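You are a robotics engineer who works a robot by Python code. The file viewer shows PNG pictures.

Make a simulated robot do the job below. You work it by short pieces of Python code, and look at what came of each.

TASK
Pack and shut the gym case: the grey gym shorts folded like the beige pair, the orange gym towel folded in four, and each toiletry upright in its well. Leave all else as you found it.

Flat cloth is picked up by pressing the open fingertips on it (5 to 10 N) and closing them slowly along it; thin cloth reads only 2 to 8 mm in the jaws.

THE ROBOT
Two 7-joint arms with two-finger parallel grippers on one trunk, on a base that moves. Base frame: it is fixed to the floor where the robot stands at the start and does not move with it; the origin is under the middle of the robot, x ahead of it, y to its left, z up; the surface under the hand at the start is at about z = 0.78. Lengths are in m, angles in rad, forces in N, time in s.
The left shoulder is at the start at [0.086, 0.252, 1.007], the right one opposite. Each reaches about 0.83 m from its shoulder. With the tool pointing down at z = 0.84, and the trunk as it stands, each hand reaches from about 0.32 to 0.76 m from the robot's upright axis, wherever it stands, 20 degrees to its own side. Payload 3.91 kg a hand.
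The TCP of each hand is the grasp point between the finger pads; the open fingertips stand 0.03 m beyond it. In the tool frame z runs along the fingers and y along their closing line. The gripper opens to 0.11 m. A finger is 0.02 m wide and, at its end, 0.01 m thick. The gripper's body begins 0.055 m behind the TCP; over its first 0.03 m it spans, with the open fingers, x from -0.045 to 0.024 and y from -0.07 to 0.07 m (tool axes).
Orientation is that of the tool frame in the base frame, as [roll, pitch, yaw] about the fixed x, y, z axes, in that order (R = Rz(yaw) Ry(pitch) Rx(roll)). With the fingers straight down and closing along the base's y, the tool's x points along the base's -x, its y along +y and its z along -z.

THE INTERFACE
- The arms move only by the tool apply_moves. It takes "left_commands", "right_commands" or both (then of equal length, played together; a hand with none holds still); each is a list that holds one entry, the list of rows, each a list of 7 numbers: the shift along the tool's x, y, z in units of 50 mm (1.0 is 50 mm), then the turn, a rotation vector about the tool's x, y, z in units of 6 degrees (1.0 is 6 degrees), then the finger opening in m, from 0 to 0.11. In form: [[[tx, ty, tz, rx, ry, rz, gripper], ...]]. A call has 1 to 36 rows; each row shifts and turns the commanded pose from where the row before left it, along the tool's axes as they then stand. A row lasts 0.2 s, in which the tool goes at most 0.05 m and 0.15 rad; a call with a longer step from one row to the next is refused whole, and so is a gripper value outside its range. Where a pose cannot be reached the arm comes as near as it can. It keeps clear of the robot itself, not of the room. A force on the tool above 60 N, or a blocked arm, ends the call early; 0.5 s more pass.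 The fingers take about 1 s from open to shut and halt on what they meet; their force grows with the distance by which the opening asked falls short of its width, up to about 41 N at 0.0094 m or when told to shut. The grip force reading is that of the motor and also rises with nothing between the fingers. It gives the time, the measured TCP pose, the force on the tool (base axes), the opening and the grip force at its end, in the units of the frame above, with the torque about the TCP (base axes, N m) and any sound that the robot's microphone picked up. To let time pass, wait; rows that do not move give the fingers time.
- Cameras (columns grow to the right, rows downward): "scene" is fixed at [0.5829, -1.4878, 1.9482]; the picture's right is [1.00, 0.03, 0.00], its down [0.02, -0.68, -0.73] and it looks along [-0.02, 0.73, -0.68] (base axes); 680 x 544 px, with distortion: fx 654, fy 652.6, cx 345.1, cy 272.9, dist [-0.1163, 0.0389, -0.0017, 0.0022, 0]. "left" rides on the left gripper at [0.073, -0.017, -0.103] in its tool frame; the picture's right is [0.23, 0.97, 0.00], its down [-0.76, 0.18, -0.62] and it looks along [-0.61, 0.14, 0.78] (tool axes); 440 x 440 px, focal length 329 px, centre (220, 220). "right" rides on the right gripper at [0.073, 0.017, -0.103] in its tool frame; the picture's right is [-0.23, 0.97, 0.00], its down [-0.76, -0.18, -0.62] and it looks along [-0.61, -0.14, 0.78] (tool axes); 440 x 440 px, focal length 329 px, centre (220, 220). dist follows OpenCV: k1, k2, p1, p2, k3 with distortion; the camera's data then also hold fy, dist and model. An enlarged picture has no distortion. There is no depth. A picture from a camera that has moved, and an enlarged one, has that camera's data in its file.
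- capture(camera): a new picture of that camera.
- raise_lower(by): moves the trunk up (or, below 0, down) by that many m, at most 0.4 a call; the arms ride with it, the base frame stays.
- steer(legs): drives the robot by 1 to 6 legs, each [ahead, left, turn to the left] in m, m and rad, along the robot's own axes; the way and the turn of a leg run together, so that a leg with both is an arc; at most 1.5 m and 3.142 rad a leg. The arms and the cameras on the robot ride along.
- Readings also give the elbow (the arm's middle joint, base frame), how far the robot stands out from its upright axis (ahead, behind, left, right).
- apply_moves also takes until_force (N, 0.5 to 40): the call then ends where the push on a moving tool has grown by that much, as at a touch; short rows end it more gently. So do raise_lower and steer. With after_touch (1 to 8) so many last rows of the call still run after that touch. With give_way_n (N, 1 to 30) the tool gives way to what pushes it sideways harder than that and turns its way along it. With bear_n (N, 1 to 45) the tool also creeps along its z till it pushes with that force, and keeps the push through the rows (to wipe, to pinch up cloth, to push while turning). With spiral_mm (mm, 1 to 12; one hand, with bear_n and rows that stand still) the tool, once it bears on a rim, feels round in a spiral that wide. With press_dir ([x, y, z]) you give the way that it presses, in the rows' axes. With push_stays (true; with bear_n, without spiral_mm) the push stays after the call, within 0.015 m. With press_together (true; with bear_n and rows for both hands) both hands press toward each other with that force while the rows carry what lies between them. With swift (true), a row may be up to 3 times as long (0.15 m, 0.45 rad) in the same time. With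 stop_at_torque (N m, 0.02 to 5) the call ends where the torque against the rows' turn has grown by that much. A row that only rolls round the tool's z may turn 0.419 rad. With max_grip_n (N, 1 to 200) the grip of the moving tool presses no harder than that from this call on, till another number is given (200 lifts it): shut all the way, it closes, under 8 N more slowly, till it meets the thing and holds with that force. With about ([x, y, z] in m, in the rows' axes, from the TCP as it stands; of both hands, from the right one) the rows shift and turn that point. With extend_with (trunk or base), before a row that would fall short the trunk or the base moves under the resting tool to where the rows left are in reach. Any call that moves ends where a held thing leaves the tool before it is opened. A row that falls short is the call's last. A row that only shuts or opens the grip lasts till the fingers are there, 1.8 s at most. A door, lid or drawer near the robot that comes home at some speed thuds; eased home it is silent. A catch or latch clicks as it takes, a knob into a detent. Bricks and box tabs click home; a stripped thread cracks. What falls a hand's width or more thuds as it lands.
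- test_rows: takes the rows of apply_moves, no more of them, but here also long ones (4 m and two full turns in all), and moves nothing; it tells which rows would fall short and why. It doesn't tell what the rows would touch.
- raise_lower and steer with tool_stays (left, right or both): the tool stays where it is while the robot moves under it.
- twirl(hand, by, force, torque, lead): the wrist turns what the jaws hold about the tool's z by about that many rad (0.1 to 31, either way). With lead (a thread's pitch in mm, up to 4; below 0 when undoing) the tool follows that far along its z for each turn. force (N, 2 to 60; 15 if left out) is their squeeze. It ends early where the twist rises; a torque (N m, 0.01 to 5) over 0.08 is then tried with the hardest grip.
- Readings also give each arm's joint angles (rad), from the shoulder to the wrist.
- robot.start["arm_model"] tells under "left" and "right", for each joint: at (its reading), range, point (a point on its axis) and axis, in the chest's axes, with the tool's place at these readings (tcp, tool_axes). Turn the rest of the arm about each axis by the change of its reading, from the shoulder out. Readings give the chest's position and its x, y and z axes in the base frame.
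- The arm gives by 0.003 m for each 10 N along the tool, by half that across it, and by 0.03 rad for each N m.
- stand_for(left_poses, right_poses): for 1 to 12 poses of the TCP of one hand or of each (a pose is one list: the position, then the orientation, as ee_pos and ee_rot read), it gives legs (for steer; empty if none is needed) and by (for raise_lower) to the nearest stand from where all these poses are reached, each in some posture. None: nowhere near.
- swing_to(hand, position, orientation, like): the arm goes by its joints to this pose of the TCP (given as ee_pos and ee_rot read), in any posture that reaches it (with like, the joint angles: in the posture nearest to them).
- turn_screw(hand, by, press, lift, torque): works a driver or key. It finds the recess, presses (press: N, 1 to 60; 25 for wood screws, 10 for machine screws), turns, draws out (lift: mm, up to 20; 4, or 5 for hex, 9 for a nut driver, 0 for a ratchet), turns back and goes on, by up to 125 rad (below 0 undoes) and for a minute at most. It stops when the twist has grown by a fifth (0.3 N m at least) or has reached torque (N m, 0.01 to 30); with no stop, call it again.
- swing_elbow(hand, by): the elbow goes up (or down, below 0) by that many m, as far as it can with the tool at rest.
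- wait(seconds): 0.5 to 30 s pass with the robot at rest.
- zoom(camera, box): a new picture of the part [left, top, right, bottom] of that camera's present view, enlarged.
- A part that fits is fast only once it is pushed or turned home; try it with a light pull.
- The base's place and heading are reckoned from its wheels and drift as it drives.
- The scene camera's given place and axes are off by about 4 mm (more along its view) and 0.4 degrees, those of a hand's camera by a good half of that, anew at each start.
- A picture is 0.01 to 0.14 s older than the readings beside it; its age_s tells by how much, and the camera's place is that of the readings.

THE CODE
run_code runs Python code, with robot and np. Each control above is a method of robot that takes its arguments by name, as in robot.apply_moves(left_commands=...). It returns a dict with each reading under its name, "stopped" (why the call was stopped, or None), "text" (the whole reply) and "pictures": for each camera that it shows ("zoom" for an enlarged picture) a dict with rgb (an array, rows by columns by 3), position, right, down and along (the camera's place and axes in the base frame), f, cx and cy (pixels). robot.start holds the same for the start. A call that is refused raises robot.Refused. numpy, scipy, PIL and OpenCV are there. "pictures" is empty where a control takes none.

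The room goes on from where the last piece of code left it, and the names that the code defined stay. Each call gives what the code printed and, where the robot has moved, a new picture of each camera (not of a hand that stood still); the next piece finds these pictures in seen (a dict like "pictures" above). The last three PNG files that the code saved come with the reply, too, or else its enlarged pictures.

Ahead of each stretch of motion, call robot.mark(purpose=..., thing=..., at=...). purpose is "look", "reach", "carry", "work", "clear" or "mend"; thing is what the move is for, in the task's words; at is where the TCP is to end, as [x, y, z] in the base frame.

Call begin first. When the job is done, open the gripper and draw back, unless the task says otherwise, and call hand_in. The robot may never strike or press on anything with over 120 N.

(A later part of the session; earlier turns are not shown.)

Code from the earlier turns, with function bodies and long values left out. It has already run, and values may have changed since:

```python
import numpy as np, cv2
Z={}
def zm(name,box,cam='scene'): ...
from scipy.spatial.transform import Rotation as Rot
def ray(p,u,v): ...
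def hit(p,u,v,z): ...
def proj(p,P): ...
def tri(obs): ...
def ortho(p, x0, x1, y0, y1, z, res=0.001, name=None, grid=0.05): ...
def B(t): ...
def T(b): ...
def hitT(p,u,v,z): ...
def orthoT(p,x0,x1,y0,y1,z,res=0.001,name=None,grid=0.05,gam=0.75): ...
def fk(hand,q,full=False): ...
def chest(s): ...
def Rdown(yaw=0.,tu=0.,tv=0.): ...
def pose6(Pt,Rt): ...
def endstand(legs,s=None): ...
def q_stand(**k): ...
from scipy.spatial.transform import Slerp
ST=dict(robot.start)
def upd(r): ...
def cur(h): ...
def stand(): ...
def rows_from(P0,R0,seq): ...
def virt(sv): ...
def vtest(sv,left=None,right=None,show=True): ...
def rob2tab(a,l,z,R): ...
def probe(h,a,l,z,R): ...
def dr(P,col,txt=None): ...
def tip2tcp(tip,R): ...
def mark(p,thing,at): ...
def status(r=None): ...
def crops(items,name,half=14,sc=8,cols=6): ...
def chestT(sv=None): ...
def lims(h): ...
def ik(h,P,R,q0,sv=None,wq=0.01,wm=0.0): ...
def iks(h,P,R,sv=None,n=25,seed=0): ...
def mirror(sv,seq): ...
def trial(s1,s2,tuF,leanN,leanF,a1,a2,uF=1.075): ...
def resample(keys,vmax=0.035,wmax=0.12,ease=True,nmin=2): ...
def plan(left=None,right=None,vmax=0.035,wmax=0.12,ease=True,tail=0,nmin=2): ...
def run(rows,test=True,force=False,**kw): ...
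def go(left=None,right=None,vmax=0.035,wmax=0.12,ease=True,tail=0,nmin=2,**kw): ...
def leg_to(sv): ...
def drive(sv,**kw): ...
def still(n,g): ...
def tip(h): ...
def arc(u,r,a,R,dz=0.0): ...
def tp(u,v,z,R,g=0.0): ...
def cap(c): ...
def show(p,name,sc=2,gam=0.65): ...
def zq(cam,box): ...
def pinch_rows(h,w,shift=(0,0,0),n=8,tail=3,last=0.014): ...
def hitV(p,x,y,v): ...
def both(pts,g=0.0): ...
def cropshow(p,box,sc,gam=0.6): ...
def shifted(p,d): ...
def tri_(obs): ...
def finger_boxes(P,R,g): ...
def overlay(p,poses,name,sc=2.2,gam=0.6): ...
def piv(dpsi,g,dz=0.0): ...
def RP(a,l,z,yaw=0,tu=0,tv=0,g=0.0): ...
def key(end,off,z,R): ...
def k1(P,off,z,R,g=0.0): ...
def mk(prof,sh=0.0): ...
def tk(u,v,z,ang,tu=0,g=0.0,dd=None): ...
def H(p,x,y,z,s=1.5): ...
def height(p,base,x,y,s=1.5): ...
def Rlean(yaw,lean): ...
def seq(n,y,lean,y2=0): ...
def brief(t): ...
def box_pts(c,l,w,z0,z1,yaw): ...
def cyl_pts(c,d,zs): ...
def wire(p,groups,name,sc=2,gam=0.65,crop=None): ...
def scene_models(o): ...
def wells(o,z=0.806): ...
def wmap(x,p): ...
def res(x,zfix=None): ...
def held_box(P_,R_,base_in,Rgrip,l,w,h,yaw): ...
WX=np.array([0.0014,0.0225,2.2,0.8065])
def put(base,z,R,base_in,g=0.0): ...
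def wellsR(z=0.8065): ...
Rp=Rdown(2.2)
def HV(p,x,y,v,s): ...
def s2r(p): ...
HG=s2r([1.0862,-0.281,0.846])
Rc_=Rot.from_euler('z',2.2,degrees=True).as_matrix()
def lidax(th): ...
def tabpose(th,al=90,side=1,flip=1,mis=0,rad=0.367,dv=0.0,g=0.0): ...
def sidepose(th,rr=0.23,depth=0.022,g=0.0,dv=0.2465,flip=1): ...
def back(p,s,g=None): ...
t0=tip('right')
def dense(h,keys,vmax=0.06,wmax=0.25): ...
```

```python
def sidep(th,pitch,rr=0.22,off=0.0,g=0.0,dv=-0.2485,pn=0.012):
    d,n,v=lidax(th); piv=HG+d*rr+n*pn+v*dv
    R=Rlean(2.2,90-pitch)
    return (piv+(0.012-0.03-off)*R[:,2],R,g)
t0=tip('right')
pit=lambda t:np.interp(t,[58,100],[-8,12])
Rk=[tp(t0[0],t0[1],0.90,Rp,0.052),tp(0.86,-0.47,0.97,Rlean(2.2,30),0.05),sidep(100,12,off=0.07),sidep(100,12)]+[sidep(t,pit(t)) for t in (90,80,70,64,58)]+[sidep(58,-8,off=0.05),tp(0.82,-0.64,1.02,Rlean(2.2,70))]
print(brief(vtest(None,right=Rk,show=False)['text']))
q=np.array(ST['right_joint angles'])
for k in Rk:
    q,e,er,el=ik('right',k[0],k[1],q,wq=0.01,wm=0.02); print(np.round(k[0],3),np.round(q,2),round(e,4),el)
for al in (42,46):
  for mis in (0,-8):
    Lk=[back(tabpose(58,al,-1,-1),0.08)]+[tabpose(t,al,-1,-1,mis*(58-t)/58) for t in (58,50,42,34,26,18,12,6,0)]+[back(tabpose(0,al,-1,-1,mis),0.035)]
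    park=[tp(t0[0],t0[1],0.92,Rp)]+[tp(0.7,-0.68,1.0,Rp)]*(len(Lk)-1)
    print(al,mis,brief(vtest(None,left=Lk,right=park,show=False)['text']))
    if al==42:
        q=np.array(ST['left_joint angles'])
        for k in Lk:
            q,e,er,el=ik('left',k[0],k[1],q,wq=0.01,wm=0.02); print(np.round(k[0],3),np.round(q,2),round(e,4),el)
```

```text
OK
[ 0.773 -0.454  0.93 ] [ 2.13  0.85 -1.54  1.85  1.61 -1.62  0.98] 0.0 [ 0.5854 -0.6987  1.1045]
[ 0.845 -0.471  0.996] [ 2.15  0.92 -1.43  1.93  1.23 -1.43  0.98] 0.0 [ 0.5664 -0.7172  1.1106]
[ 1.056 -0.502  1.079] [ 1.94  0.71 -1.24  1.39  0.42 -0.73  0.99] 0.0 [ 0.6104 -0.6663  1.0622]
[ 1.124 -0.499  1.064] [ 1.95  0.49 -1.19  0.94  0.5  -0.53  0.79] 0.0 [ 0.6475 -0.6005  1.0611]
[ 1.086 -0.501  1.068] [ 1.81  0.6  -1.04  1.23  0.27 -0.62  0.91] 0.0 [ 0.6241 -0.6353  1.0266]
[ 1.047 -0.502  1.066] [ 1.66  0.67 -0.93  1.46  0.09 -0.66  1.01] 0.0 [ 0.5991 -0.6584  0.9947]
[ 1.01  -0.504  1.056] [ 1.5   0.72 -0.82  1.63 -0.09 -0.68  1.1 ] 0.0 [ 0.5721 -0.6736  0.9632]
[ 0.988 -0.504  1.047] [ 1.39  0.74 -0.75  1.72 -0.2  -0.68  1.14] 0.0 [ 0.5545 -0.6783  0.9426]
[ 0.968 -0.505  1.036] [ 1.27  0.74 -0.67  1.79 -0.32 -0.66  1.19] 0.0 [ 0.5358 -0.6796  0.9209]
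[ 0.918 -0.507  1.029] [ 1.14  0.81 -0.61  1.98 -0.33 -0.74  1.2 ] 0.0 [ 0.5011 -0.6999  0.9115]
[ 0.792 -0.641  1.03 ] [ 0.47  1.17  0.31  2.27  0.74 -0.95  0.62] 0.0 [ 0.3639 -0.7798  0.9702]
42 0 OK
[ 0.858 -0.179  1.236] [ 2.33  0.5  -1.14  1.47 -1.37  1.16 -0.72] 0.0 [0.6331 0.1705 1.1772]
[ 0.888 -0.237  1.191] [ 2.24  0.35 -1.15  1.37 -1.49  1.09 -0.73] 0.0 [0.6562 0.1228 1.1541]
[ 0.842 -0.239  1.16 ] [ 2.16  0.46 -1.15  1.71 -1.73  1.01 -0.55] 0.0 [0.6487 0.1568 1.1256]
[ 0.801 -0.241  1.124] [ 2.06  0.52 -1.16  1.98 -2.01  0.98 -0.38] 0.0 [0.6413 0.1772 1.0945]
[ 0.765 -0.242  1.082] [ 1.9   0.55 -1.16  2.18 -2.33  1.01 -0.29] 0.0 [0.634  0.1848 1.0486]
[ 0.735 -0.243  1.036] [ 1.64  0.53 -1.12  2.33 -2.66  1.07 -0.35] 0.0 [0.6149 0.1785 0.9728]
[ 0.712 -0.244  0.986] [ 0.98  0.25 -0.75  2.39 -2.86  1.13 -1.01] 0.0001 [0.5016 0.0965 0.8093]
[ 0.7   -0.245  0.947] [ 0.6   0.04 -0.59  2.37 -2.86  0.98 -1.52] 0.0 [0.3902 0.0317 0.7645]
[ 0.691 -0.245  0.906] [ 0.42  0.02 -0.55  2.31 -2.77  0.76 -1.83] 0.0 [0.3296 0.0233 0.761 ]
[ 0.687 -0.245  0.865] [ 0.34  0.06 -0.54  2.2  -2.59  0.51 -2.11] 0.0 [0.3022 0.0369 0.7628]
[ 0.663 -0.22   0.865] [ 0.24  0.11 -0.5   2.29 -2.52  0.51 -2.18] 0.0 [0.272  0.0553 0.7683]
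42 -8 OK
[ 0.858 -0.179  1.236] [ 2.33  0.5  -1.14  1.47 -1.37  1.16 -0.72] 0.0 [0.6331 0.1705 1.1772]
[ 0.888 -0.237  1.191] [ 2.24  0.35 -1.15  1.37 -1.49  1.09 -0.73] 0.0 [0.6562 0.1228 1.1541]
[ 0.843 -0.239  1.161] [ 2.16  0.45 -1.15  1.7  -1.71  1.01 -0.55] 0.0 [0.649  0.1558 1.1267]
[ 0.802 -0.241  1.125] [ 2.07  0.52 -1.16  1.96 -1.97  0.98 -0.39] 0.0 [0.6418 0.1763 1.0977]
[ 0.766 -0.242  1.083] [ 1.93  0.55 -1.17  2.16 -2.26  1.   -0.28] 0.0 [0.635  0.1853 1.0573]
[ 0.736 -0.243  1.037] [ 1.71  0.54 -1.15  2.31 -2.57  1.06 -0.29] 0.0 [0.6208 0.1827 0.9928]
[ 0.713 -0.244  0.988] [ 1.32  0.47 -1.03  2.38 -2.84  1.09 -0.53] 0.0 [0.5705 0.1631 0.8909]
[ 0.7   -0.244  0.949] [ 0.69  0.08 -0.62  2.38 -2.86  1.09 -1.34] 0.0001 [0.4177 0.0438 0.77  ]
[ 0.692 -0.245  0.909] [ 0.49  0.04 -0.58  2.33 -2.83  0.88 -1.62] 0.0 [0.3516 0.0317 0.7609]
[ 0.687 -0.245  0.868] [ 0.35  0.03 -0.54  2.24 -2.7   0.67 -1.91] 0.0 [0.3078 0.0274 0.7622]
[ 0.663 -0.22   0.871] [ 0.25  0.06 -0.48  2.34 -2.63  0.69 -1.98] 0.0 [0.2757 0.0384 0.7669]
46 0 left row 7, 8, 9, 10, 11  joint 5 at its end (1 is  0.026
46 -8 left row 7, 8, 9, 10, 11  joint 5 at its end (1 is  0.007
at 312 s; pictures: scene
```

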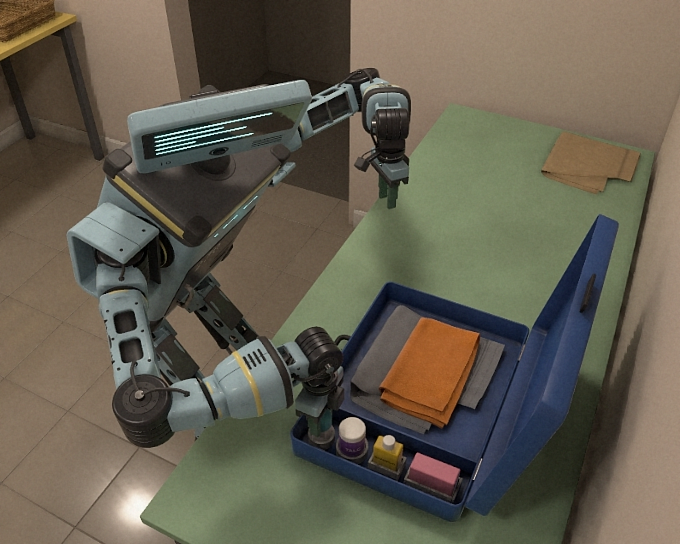

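```python
def sidep(th,pitch,rr=0.22,off=0.0,g=0.0,dv=0.2465,pn=0.012,flip=-1):
    d,n,v=lidax(th); piv=HG+d*rr+n*pn+v*dv
    R=Rlean(2.2,90-pitch)@np.diag([flip,flip,1.])
    return (piv+(0.012-0.03-off)*R[:,2],R,g)
pit=lambda t:np.interp(t,[55,100],[-3,12])
for rr in (0.21,0.24):
    Lk=[sidep(100,12,rr,off=0.08),sidep(100,12,rr)]+[sidep(t,pit(t),rr) for t in (90,80,70,62,55)]+[sidep(55,-3,rr,off=0.05)]
    q=np.array([2.0,0.43,-1.37,1.3,0.23,-0.73,-1.93])
    for k in Lk:
        q,e,er,el=ik('left',k[0],k[1],q,wq=0.01,wm=0.02); print(np.round(k[0],3),np.round(q,2),round(e,4),el)
for al in (75,65):
  for sv,ths in (((0.269,-0.217,0.2),(55,45,35)),((0.15,-0.217,0.2),(55,45,35,25,18,12,6,0)),((0.15,-0.15,0.2),(55,45,35,25,18,12,6,0))):
    Rk=[tp(sv[0]+0.5,sv[1]-0.22,0.95,Rp),back(tabpose(55,al,1,-1),0.07)]+[tabpose(t,al,1,-1) for t in ths]+[back(tabpose(ths[-1],al,1,-1),0.04)]
    print(al,sv,brief(vtest(sv,right=Rk,show=False)['text']))
    if al==75:
        q=np.array(ST['right_joint angles'])
        for k in Rk:
            q,e,er,el=ik('right',k[0],k[1],q,sv=sv,wq=0.01,wm=0.02); print('   ',np.round(k[0],3),np.round(q,2),round(e,4),el)
```

```text
[ 1.025 -0.008  1.071] [ 1.98  0.62 -1.35  1.54  0.25 -1.   -1.9 ] 0.0 [0.6258 0.2039 1.0674]
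[ 1.103 -0.005  1.054] [ 2.    0.43 -1.38  1.08  0.28 -0.74 -1.96] 0.0 [0.6533 0.146  1.0698]
[ 1.067 -0.006  1.059] [ 1.95  0.53 -1.34  1.33  0.15 -0.85 -1.86] 0.0 [0.6387 0.1779 1.057 ]
[ 1.03  -0.007  1.057] [ 1.89  0.61 -1.32  1.53  0.03 -0.94 -1.79] 0.0 [0.6234 0.2018 1.0416]
[ 0.994 -0.009  1.048] [ 1.81  0.67 -1.29  1.69 -0.1  -1.02 -1.74] 0.0 [0.6078 0.2198 1.0236]
[ 0.967 -0.01   1.037] [ 1.73  0.71 -1.27  1.81 -0.2  -1.07 -1.7 ] 0.0 [0.5948 0.2305 1.0064]
[ 0.944 -0.011  1.024] [ 1.65  0.74 -1.25  1.88 -0.31 -1.11 -1.67] 0.0 [0.5826 0.2371 0.9889]
[ 0.894 -0.013  1.021] [ 1.58  0.8  -1.21  2.07 -0.33 -1.22 -1.7 ] 0.0 [0.5634 0.2524 0.9778]
[ 1.03  -0.007  1.101] [ 2.04  0.6  -1.34  1.5   0.32 -1.   -1.95] 0.0 [0.6295 0.1995 1.0838]
[ 1.109 -0.004  1.084] [ 2.05  0.41 -1.38  1.04  0.35 -0.73 -2.02] 0.0 [0.6563 0.14   1.087 ]
[ 1.067 -0.006  1.089] [ 2.    0.53 -1.34  1.32  0.22 -0.86 -1.91] 0.0 [0.6404 0.1776 1.0738]
[ 1.025 -0.008  1.086] [ 1.94  0.62 -1.31  1.56  0.1  -0.97 -1.83] 0.0 [0.6241 0.205  1.0579]
[ 0.984 -0.009  1.076] [ 1.86  0.7  -1.29  1.75 -0.03 -1.06 -1.77] 0.0 [0.6075 0.2255 1.0393]
[ 0.953 -0.01   1.063] [ 1.78  0.74 -1.27  1.88 -0.14 -1.12 -1.73] 0.0 [0.5939 0.2376 1.0215]
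[ 0.927 -0.011  1.049] [ 1.7   0.77 -1.25  1.97 -0.25 -1.17 -1.7 ] 0.0 [0.5813 0.2452 1.0029]
[ 0.877 -0.013  1.046] [ 1.63  0.82 -1.22  2.15 -0.27 -1.28 -1.73] 0.0 [0.564  0.2589 0.9922]
75 (0.269, -0.217, 0.2) OK
    [ 0.769 -0.437  0.98 ] [ 2.24  0.8  -1.53  1.84  1.71 -1.68  1.02] 0.0 [ 0.5927 -0.6877  1.1328]
    [ 0.831 -0.288  1.239] [ 2.53  0.44 -1.25  1.53  1.54 -1.56 -0.54] 0.0 [ 0.6223 -0.586   1.2341]
    [ 0.87  -0.268  1.183] [ 2.41  0.39 -1.27  1.5   1.43 -1.48 -0.55] 0.0 [ 0.6422 -0.5706  1.2004]
    [ 0.814 -0.27   1.141] [ 2.32  0.53 -1.28  1.93  1.2  -1.45 -0.29] 0.0 [ 0.6343 -0.6119  1.1716]
    [ 0.767 -0.272  1.09 ] [ 2.24  0.59 -1.36  2.26  0.89 -1.47 -0.06] 0.0 [ 0.6306 -0.6309  1.143 ]
    [ 0.736 -0.284  1.112] [ 2.32  0.62 -1.33  2.34  1.   -1.52 -0.02] 0.0 [ 0.6203 -0.6409  1.1647]
75 (0.15, -0.217, 0.2) OK
    [ 0.65  -0.437  0.98 ] [ 2.24  0.8  -1.53  1.84  1.71 -1.68  1.02] 0.0 [ 0.4737 -0.6877  1.1328]
    [ 0.831 -0.288  1.239] [ 2.5   0.21 -1.29  0.93  1.5  -1.46 -0.93] 0.0 [ 0.5236 -0.5118  1.2333]
    [ 0.87  -0.268  1.183] [ 2.39  0.12 -1.26  0.8   1.39 -1.38 -0.99] 0.0 [ 0.5392 -0.4824  1.2002]
    [ 0.814 -0.27   1.141] [ 2.24  0.38 -1.24  1.46  1.15 -1.32 -0.63] 0.0 [ 0.5375 -0.5665  1.1507]
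    [ 0.767 -0.272  1.09 ] [ 2.1   0.51 -1.27  1.85  0.84 -1.3  -0.4 ] 0.0 [ 0.5271 -0.6074  1.1046]
    [ 0.729 -0.273  1.032] [ 1.92  0.58 -1.32  2.1   0.45 -1.3  -0.24] 0.0 [ 0.5139 -0.6274  1.049 ]
    [ 0.709 -0.274  0.987] [ 1.73  0.6  -1.35  2.19  0.13 -1.3  -0.2 ] 0.0 [ 0.4975 -0.6324  0.9958]
    [ 0.697 -0.275  0.947] [ 1.52  0.6  -1.33  2.19 -0.16 -1.25 -0.22] 0.0 [ 0.4713 -0.6325  0.9414]
    [ 0.688 -0.275  0.907] [ 1.31  0.58 -1.29  2.14 -0.46 -1.14 -0.21] 0.0 [ 0.4357 -0.6295  0.8925]
    [ 0.684 -0.275  0.865] [ 1.14  0.56 -1.26  2.03 -0.76 -1.   -0.12] 0.0 [ 0.4006 -0.6226  0.8564]
    [ 0.646 -0.287  0.865] [ 1.    0.6  -1.2   2.15 -0.81 -1.01 -0.18] 0.0 [ 0.3653 -0.6346  0.841 ]
75 (0.15, -0.15, 0.2) OK
    [ 0.65 -0.37  0.98] [ 2.24  0.8  -1.53  1.84  1.71 -1.68  1.02] 0.0 [ 0.4737 -0.6207  1.1328]
    [ 0.831 -0.288  1.239] [ 2.49  0.36 -1.27  1.02  1.52 -1.48 -0.99] 0.0 [ 0.5165 -0.4943  1.2248]
    [ 0.87  -0.268  1.183] [ 2.37  0.29 -1.24  0.92  1.41 -1.41 -1.03] 0.0 [ 0.5352 -0.4692  1.192 ]
    [ 0.814 -0.27   1.141] [ 2.21  0.54 -1.2   1.53  1.2  -1.32 -0.72] 0.0 [ 0.5197 -0.5491  1.1407]
    [ 0.767 -0.272  1.09 ] [ 2.05  0.69 -1.2   1.92  0.91 -1.25 -0.5 ] 0.0 [ 0.4983 -0.5922  1.0934]
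    [ 0.729 -0.273  1.032] [ 1.84  0.78 -1.23  2.18  0.51 -1.21 -0.34] 0.0 [ 0.4746 -0.6157  1.0392]
    [ 0.709 -0.274  0.987] [ 1.64  0.8  -1.24  2.26  0.18 -1.17 -0.27] 0.0 [ 0.4531 -0.6227  0.9925]
    [ 0.697 -0.275  0.947] [ 1.43  0.8  -1.22  2.27 -0.13 -1.11 -0.24] 0.0 [ 0.4276 -0.6231  0.9484]
    [ 0.688 -0.275  0.907] [ 1.23  0.79 -1.2   2.22 -0.44 -1.   -0.18] 0.0 [ 0.3971 -0.6188  0.9079]
    [ 0.684 -0.275  0.865] [ 1.06  0.75 -1.16  2.11 -0.76 -0.89 -0.05] 0.0 [ 0.3678 -0.6089  0.8747]
    [ 0.646 -0.287  0.865] [ 0.94  0.8  -1.11  2.22 -0.82 -0.91 -0.07] 0.0 [ 0.3362 -0.624   0.8707]
65 (0.269, -0.217, 0.2) OK
65 (0.15, -0.217, 0.2) OK
65 (0.15, -0.15, 0.2) OK
at 312 s; pictures: scene
```

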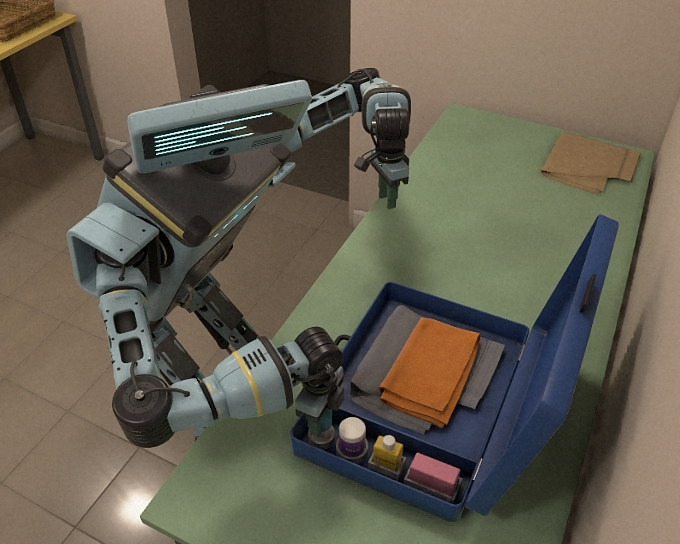

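```python
mark('clear','roll-on',[0.773,-0.453,0.93])
r_=run({'right':still(1,0.052)},test=False)
t0=tip('right'); Wp=back(tabpose(55,75,1,-1),0.075,0.034)
mark('reach','lid of the gym case',list(Wp[0]))
Rm=Slerp([0,1],Rot.from_matrix([Rp,Wp[1]]))
r_=go(right=[tp(t0[0],t0[1],0.89,Rp,0.052),(np.array([0.78,-0.41,1.06]),Rm(0.4).as_matrix(),0.045),Wp],vmax=0.045,wmax=0.14); status(r_)
Z['packed']=zq('scene',[280,270,540,530]); show(Z['packed'],'a',1.5)
P,R,_=sidep(100,12,0.23,off=0.075)
mark('reach','lid of the gym case',list(P))
ps=pose6(P,R)
r_=upd(robot.swing_to(hand='left',position=list(ps[:3]),orientation=list(ps[3:]),like=[2.02,0.6,-1.34,1.5,0.3,-1.0,-1.93])); status(r_)
l=cap('left'); show(l,'b',2)
```

```text
stopped: None
left P [0.6556 0.0979 1.011 ] z [ 0.0024  0.0019 -1.    ] y [-0.7736  0.6337 -0.0006] open 0.0359 gf 0.0 F [-0.5788  0.0707 -0.1   ] elb [0.4725 0.3375 1.1328] q [2.365, 1.23, -1.504, 2.222, -1.307, 1.768, -1.241]
right P [ 0.8283 -0.2889  1.2429] z [ 0.5399  0.2858 -0.7917] y [-0.8184 -0.0416 -0.5731] open 0.0352 gf 0.1 F [-1.269 -0.346  0.4  ] elb [ 0.6316 -0.5802  1.2199] q [2.468, 0.421, -1.143, 1.532, 1.485, -1.639, -0.553]
stand [ 0.2691 -0.2168  0.2223] t 316.4 trunk [-0.359, 0.155]
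stopped: None
left P [ 1.0329 -0.0072  1.0898] z [ 0.9773  0.0391 -0.2082] y [ 0.0406 -0.9992  0.0028] open 0.0359 gf 0.1 F [-1.2596  0.8622 -1.3   ] elb [0.6297 0.1983 1.077 ] q [2.011, 0.6, -1.335, 1.494, 0.297, -0.988, -1.937]
right P [ 0.8282 -0.2892  1.2426] z [ 0.5405  0.2847 -0.7917] y [-0.8185 -0.04   -0.5731] open 0.0352 gf 0.0 F [-0.9135 -0.4067  0.7   ] elb [ 0.6307 -0.5806  1.2199] q [2.466, 0.422, -1.143, 1.536, 1.484, -1.639, -0.55]
stand [ 0.2691 -0.2168  0.2223] t 321.1 trunk [-0.359, 0.155]
at 321 s; pictures: scene, right, left, a.png, b.png
```

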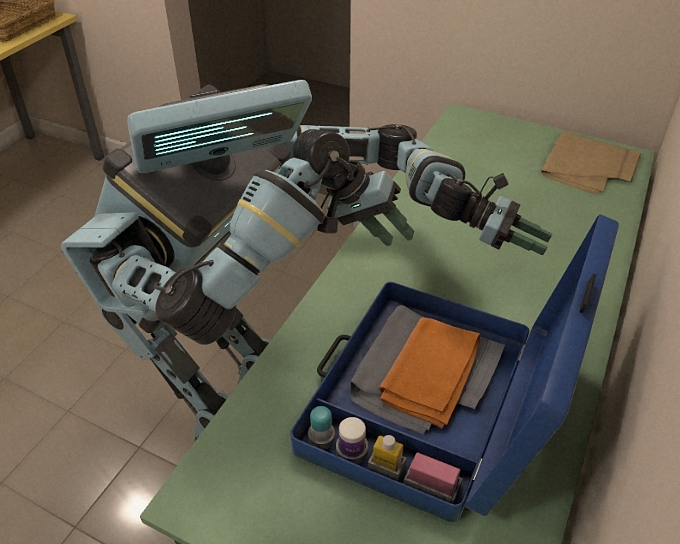

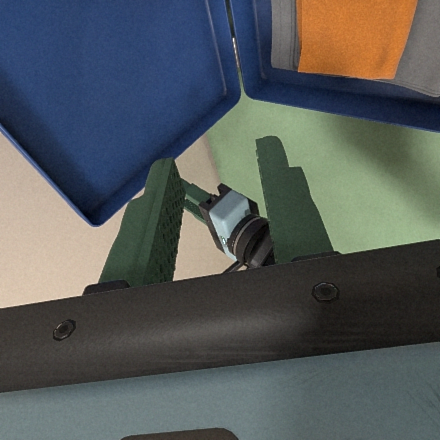

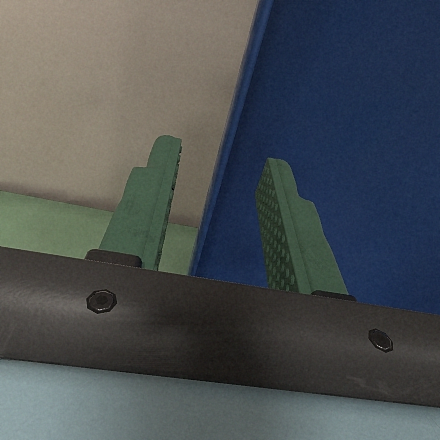

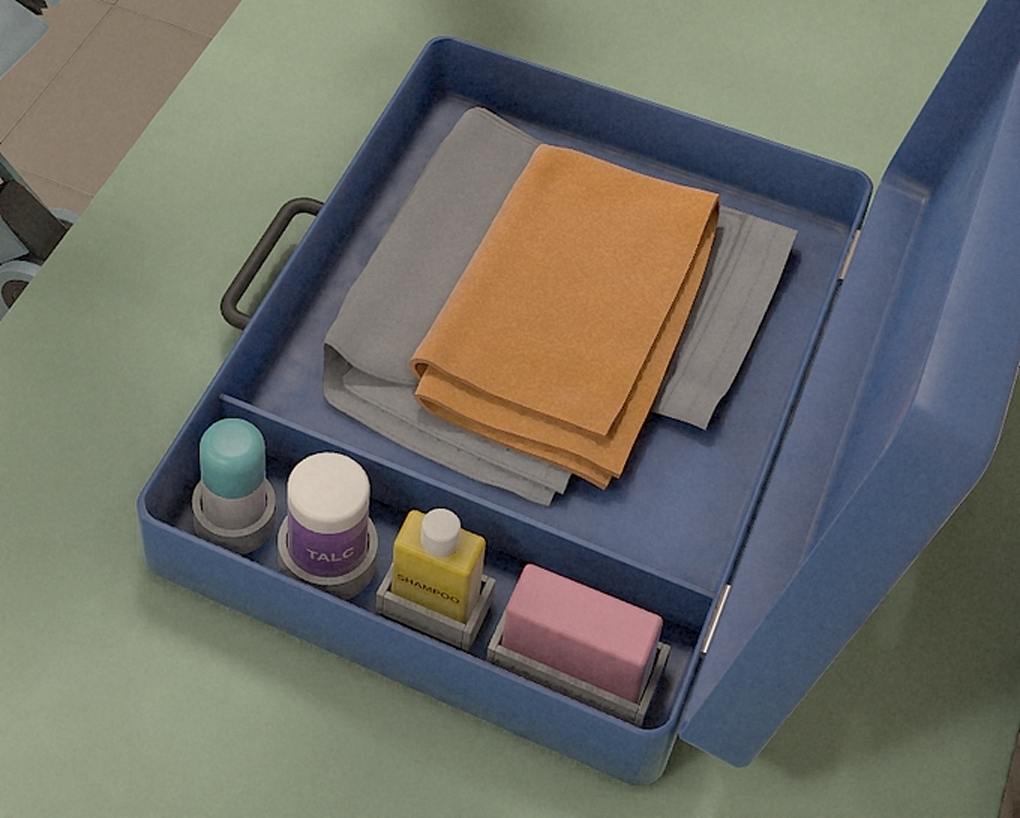

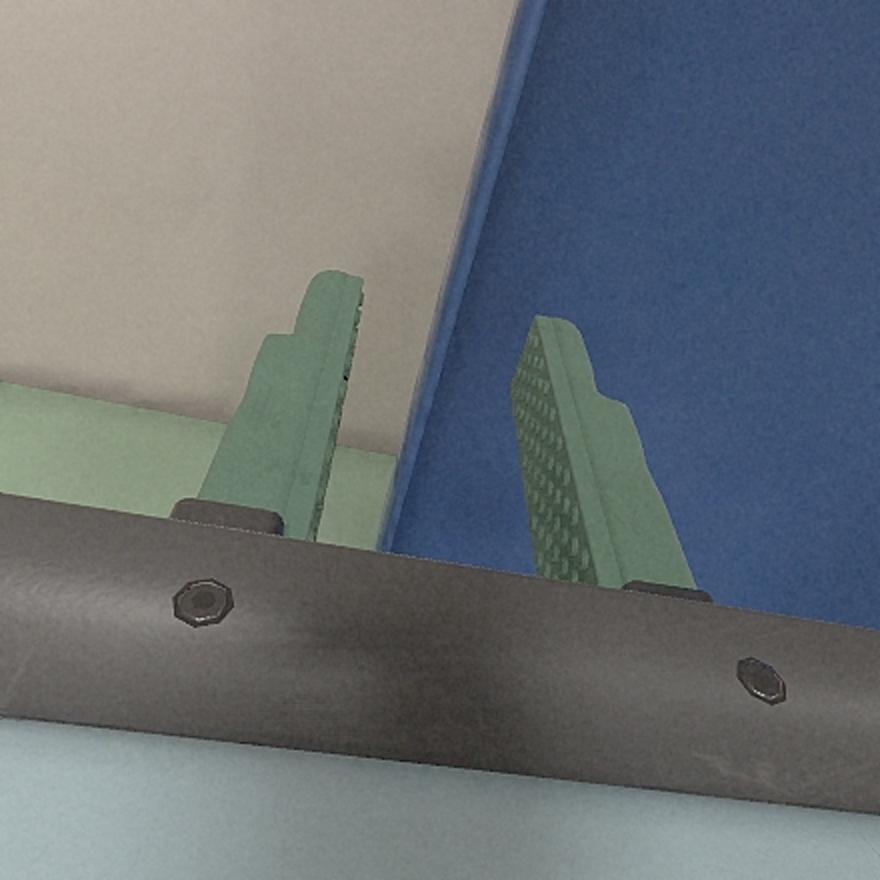

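```python
def lid_model(th,HG_=None):
    hg=HG if HG_ is None else HG_; d,n,v=lidax(th)
    Pp=lambda r_,n_,v_: hg+d*r_+n*n_+v*v_
    def loop(r0,r1,n_,w): 
        c=[Pp(r0,n_,w),Pp(r1,n_,w),Pp(r1,n_,-w),Pp(r0,n_,-w),Pp(r0,n_,w)]
        return [np.linspace(c[i],c[i+1],30) for i in range(4)]
    return [loop(0.003,0.362,0,0.2495)+loop(0.003,0.362,0.04,0.2495), loop(0.362,0.382,0.016,0.04)+loop(0.362,0.382,0.022,0.04),[np.linspace(Pp(0,0,0.134),Pp(0,0,0.184),3),np.linspace(Pp(0,0,-0.134),Pp(0,0,-0.184),3)]]
def wire2(p,groups,name,sc=2):
    o=T(p['position']); al=T(p['along'])
    gs=[[ln[((ln-o)@al)/np.linalg.norm(ln-o,axis=1)>0.5] for ln in g] for g in groups]
    wire(p,[[ln for ln in g if len(ln)>1] for g in gs],name,sc)
r=cap('right'); wire2(l,lid_model(100),'b'); wire2(r,lid_model(100)+[lid_model(0)[0][:4]],'c')
d,n,v=lidax(100)
for q in [(532,0),(462,255),(386,550)]:
    o,dd=ray(l,q[0]/2,q[1]/2); o=T(o); dd=T(dd); X=o+dd*((HG-o)@n)/(dd@n); print((X-HG)@d,(X-HG)@v)
zb=zq('scene',[530,115,650,205]); show(zb,'a',1.3)
```

```text
0.2933461217464017 0.23998735964183135
0.22901149045010172 0.24002741259927834
0.09285471490832489 0.23805680512302627
at 321 s; pictures: b.png, c.png, a.png
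```

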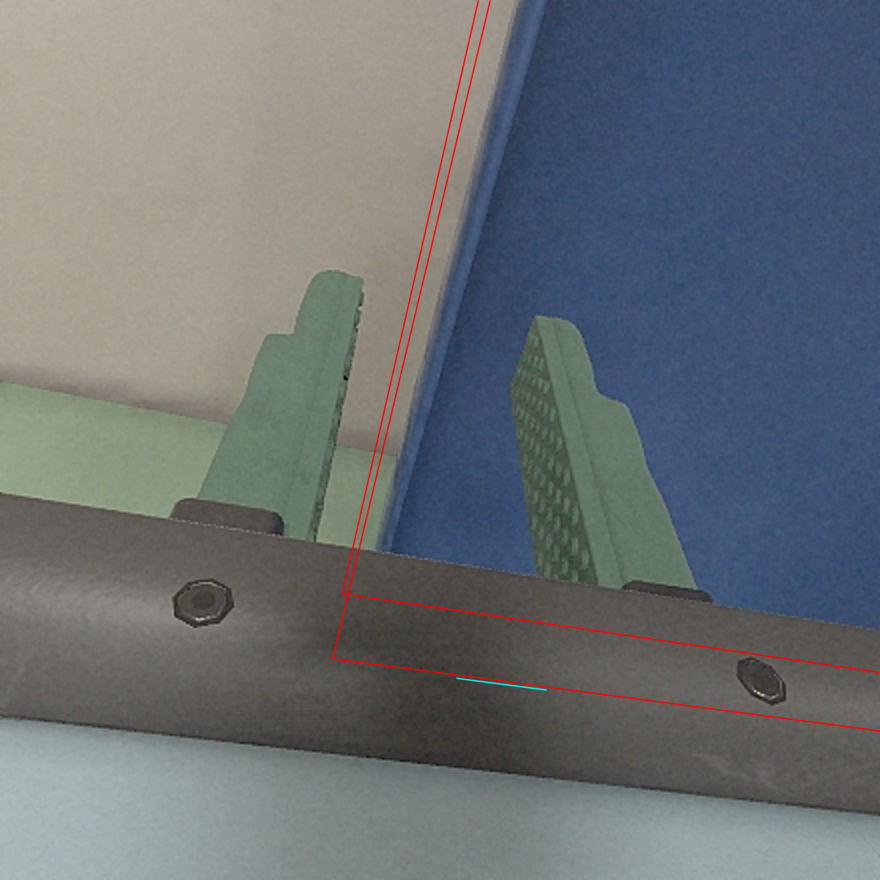

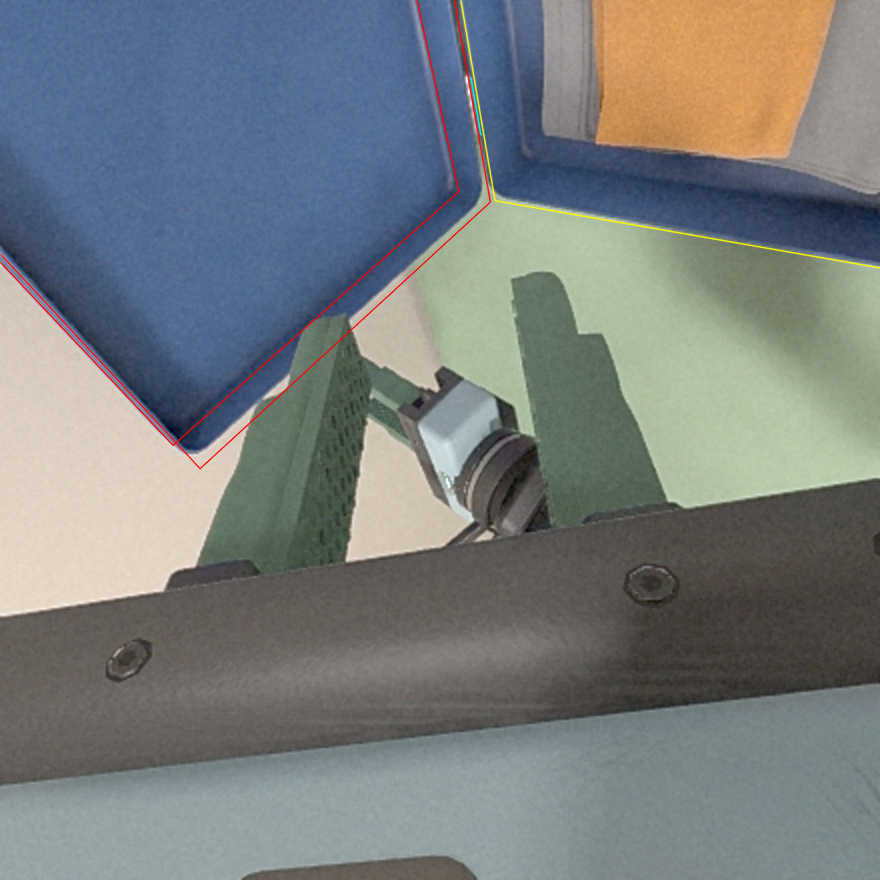

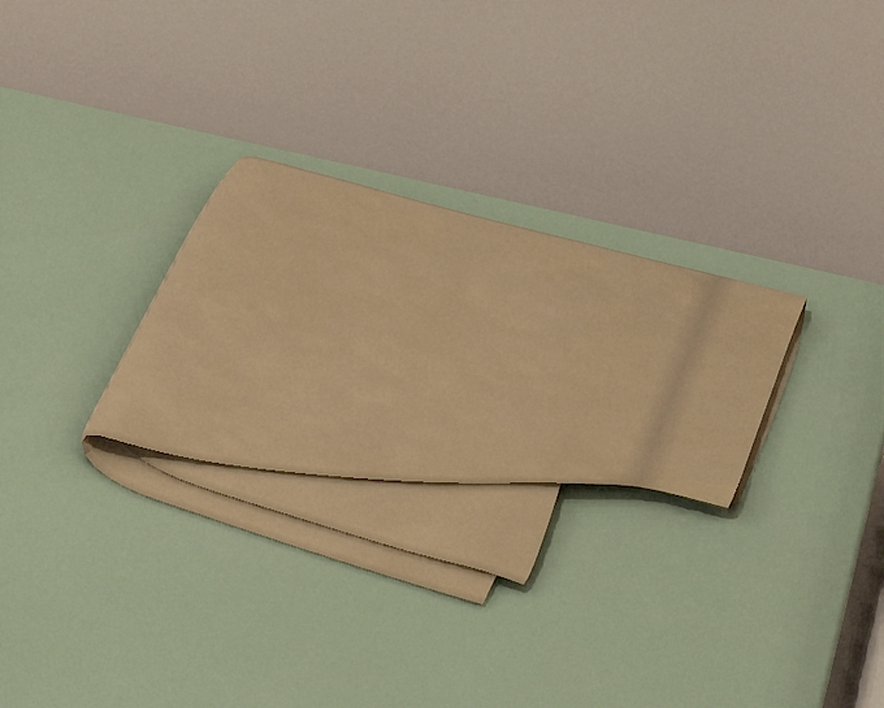

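```python
DV=0.239
mark('reach','lid of the gym case',list(sidep(100,12,0.23,dv=DV)[0]))
r_=go(left=[sidep(100,12,0.23,off=0.035,g=0.03,dv=DV),sidep(100,12,0.23,g=0.026,dv=DV)],vmax=0.022); status(r_)
l=cap('left'); show(l,'b',2)
zs=zq('scene',[520,190,640,300]); show(zs,'a',1.3)
```

```text
stopped: None
left P [ 1.1074 -0.0128  1.0742] z [ 0.9785  0.0388 -0.2024] y [ 0.0393 -0.9992 -0.0013] open 0.0266 gf 0.1 F [-0.9348  1.1163 -1.4   ] elb [0.6574 0.1362 1.077 ] q [2.021, 0.396, -1.347, 1.049, 0.302, -0.745, -2.007]
right P [ 0.8283 -0.2892  1.2426] z [ 0.5405  0.2847 -0.7917] y [-0.8185 -0.04   -0.5731] open 0.0352 gf 0.2 F [-0.9135 -0.4067  0.7   ] elb [ 0.6307 -0.5806  1.2199] q [2.466, 0.422, -1.143, 1.536, 1.484, -1.639, -0.55]
stand [ 0.2691 -0.2168  0.2223] t 322.4 trunk [-0.359, 0.155]
at 322 s; pictures: scene, left, b.png, a.png
```

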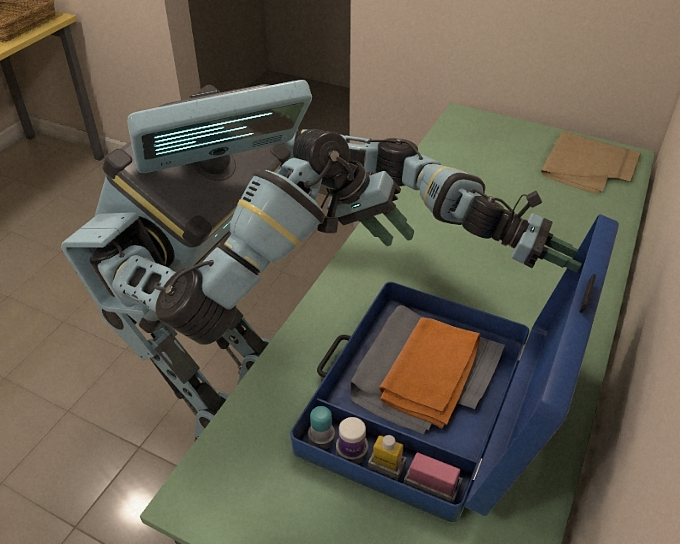

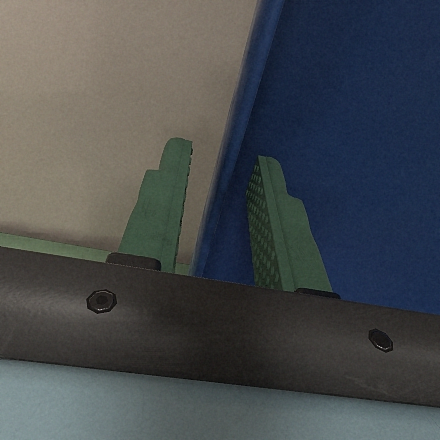

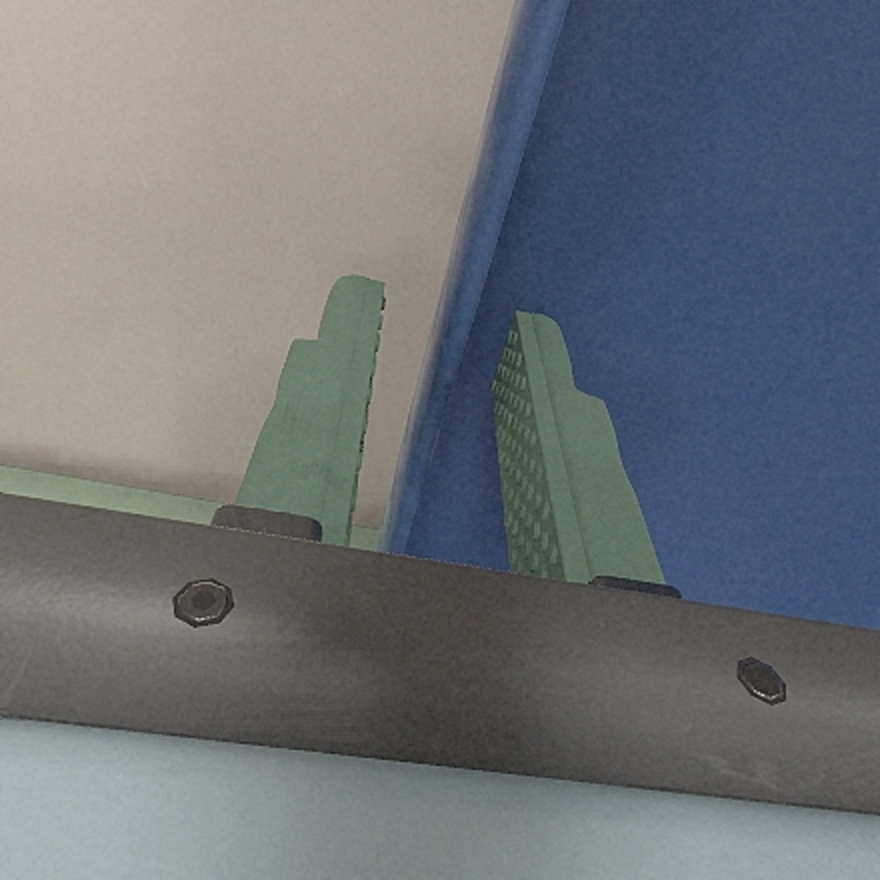

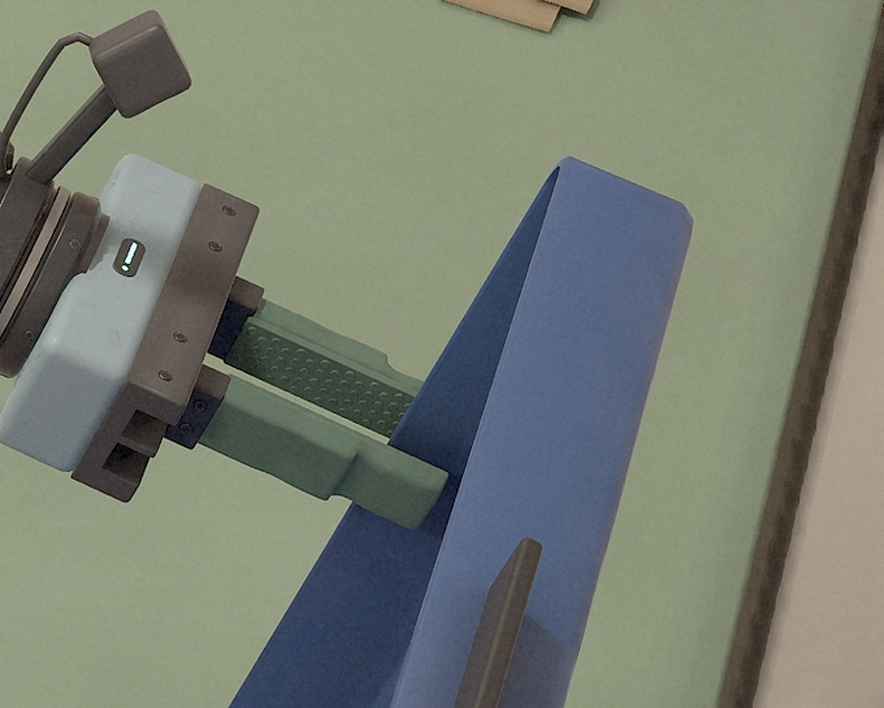

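```python
r_=run({'left':still(1,0.0)},test=False,max_grip_n=25); status(r_)
F0=T(ST['left_contact_force'])
assert 0.001<ST['left_opening']<0.01 and np.linalg.norm(F0)<12
pit=lambda t:np.interp(t,[55,100],[-3,12])
mark('work','lid of the gym case',list(sidep(55,-3,0.23,dv=DV)[0]))
ths=[99,97.5,95.5,93,90,87,84,81,78]
rows={'left':rows_from(*cur('left'),[sidep(t,pit(t),0.23,dv=DV) for t in ths])}
r_=run(rows,until_force=14); status(r_); print(T(ST['left_ft_torque']))
zs=zq('scene',[420,170,660,410]); show(zs,'a',1.3)
```

```text
stopped: None
left P [ 1.1072 -0.0134  1.0742] z [ 0.9788  0.03   -0.2024] y [ 0.0303 -0.9995 -0.0013] open 0.0037 gf 24.4 F [-1.8671 -1.707  -1.5   ] elb [0.657  0.1372 1.0771] q [2.019, 0.4, -1.347, 1.052, 0.307, -0.738, -2.012]
right P [ 0.8282 -0.2896  1.2427] z [ 0.5405  0.2847 -0.7917] y [-0.8185 -0.04   -0.5731] open 0.0352 gf 0.0 F [-1.0862 -0.2647  0.7   ] elb [ 0.6312 -0.5817  1.2201] q [2.466, 0.422, -1.143, 1.536, 1.484, -1.639, -0.55]
stand [ 0.2691 -0.2168  0.2223] t 324.1 trunk [-0.359, 0.155]
stopped: None
left P [ 1.0203 -0.0154  1.075 ] z [ 0.9963  0.0331 -0.0797] y [ 0.0333 -0.9994  0.0012] open 0.0041 gf 25.7 F [ 0.7728 -1.7357 -1.9   ] elb [0.6238 0.2043 1.0489] q [1.909, 0.62, -1.309, 1.58, 0.047, -0.981, -1.806]
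right P [ 0.8294 -0.29    1.2421] z [ 0.5405  0.2847 -0.7917] y [-0.8185 -0.04   -0.5731] open 0.0352 gf 0.1 F [-0.9035 -0.1834  0.8   ] elb [ 0.6312 -0.5817  1.2201] q [2.464, 0.422, -1.143, 1.536, 1.484, -1.639, -0.552]
stand [ 0.2691 -0.2168  0.2223] t 328.1 trunk [-0.359, 0.155]
[-0.0047 -0.5056 -0.45  ]
at 328 s; pictures: scene, left, a.png
```

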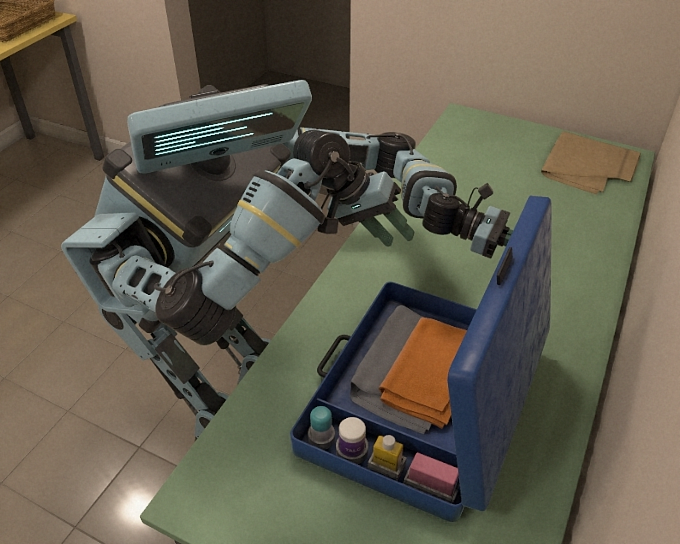

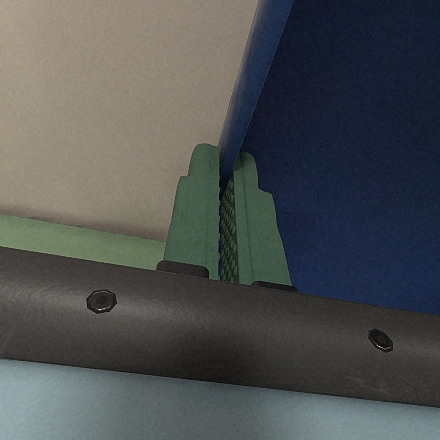

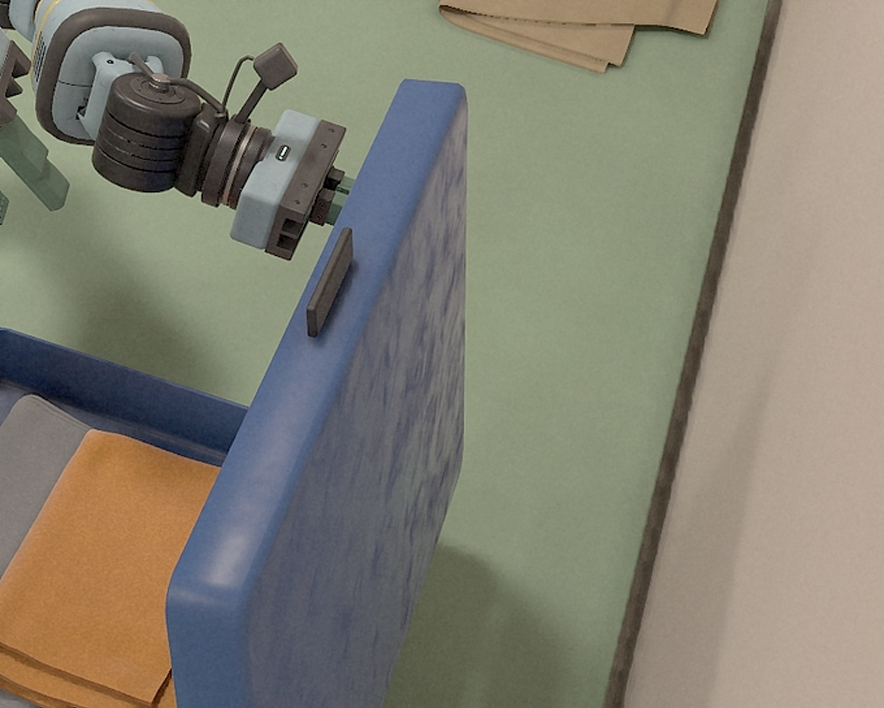

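```python
def ang_from_scene(X): 
    dlt=X-np.array([1.0862,0,0.846]); return np.degrees(np.arctan2(dlt[2],-dlt[0]))-np.degrees(np.arctan2(0.019,0.382)),np.hypot(dlt[0],dlt[2])
X=HV(zs,312,306,-0.321,1.3); print(X,ang_from_scene(X))
assert abs(ang_from_scene(X)[0]-78)<2.2
ths=[76.5,74,71,68,65,62,59,56.5,55]
rows={'left':rows_from(*cur('left'),[sidep(t,pit(t),0.23,dv=DV) for t in ths])}
r_=run(rows); status(r_); print(T(ST['left_ft_torque']))
zs=zq('scene',[340,150,540,350]); show(zs,'a',1.5)
r=cap('right'); wire2(r,lid_model(55,HG+np.array([0,-0.003,0])),'c')
```

```text
[ 1.0268 -0.321   1.2269] (np.float64(78.29003337130627), np.float64(0.3854577476785513))
stopped: None
left P [ 0.9334 -0.0173  1.0407] z [0.9981 0.0354 0.0505] y [ 0.0351 -0.9994  0.0051] open 0.0037 gf 24.7 F [ 1.9165  3.8088 -5.7   ] elb [0.5879 0.2411 1.01  ] q [1.738, 0.756, -1.319, 1.939, -0.257, -1.168, -1.646]
right P [ 0.8296 -0.2893  1.2418] z [ 0.5389  0.2846 -0.7929] y [-0.8196 -0.0406 -0.5716] open 0.0352 gf 0.1 F [-0.8729 -0.4981  0.7   ] elb [ 0.6312 -0.5817  1.2201] q [2.464, 0.422, -1.143, 1.536, 1.484, -1.639, -0.552]
stand [ 0.2691 -0.2167  0.2223] t 330.3 trunk [-0.359, 0.155]
[-0.2109 -0.5098 -0.73  ]
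at 330 s; pictures: scene, left, a.png, c.png
```

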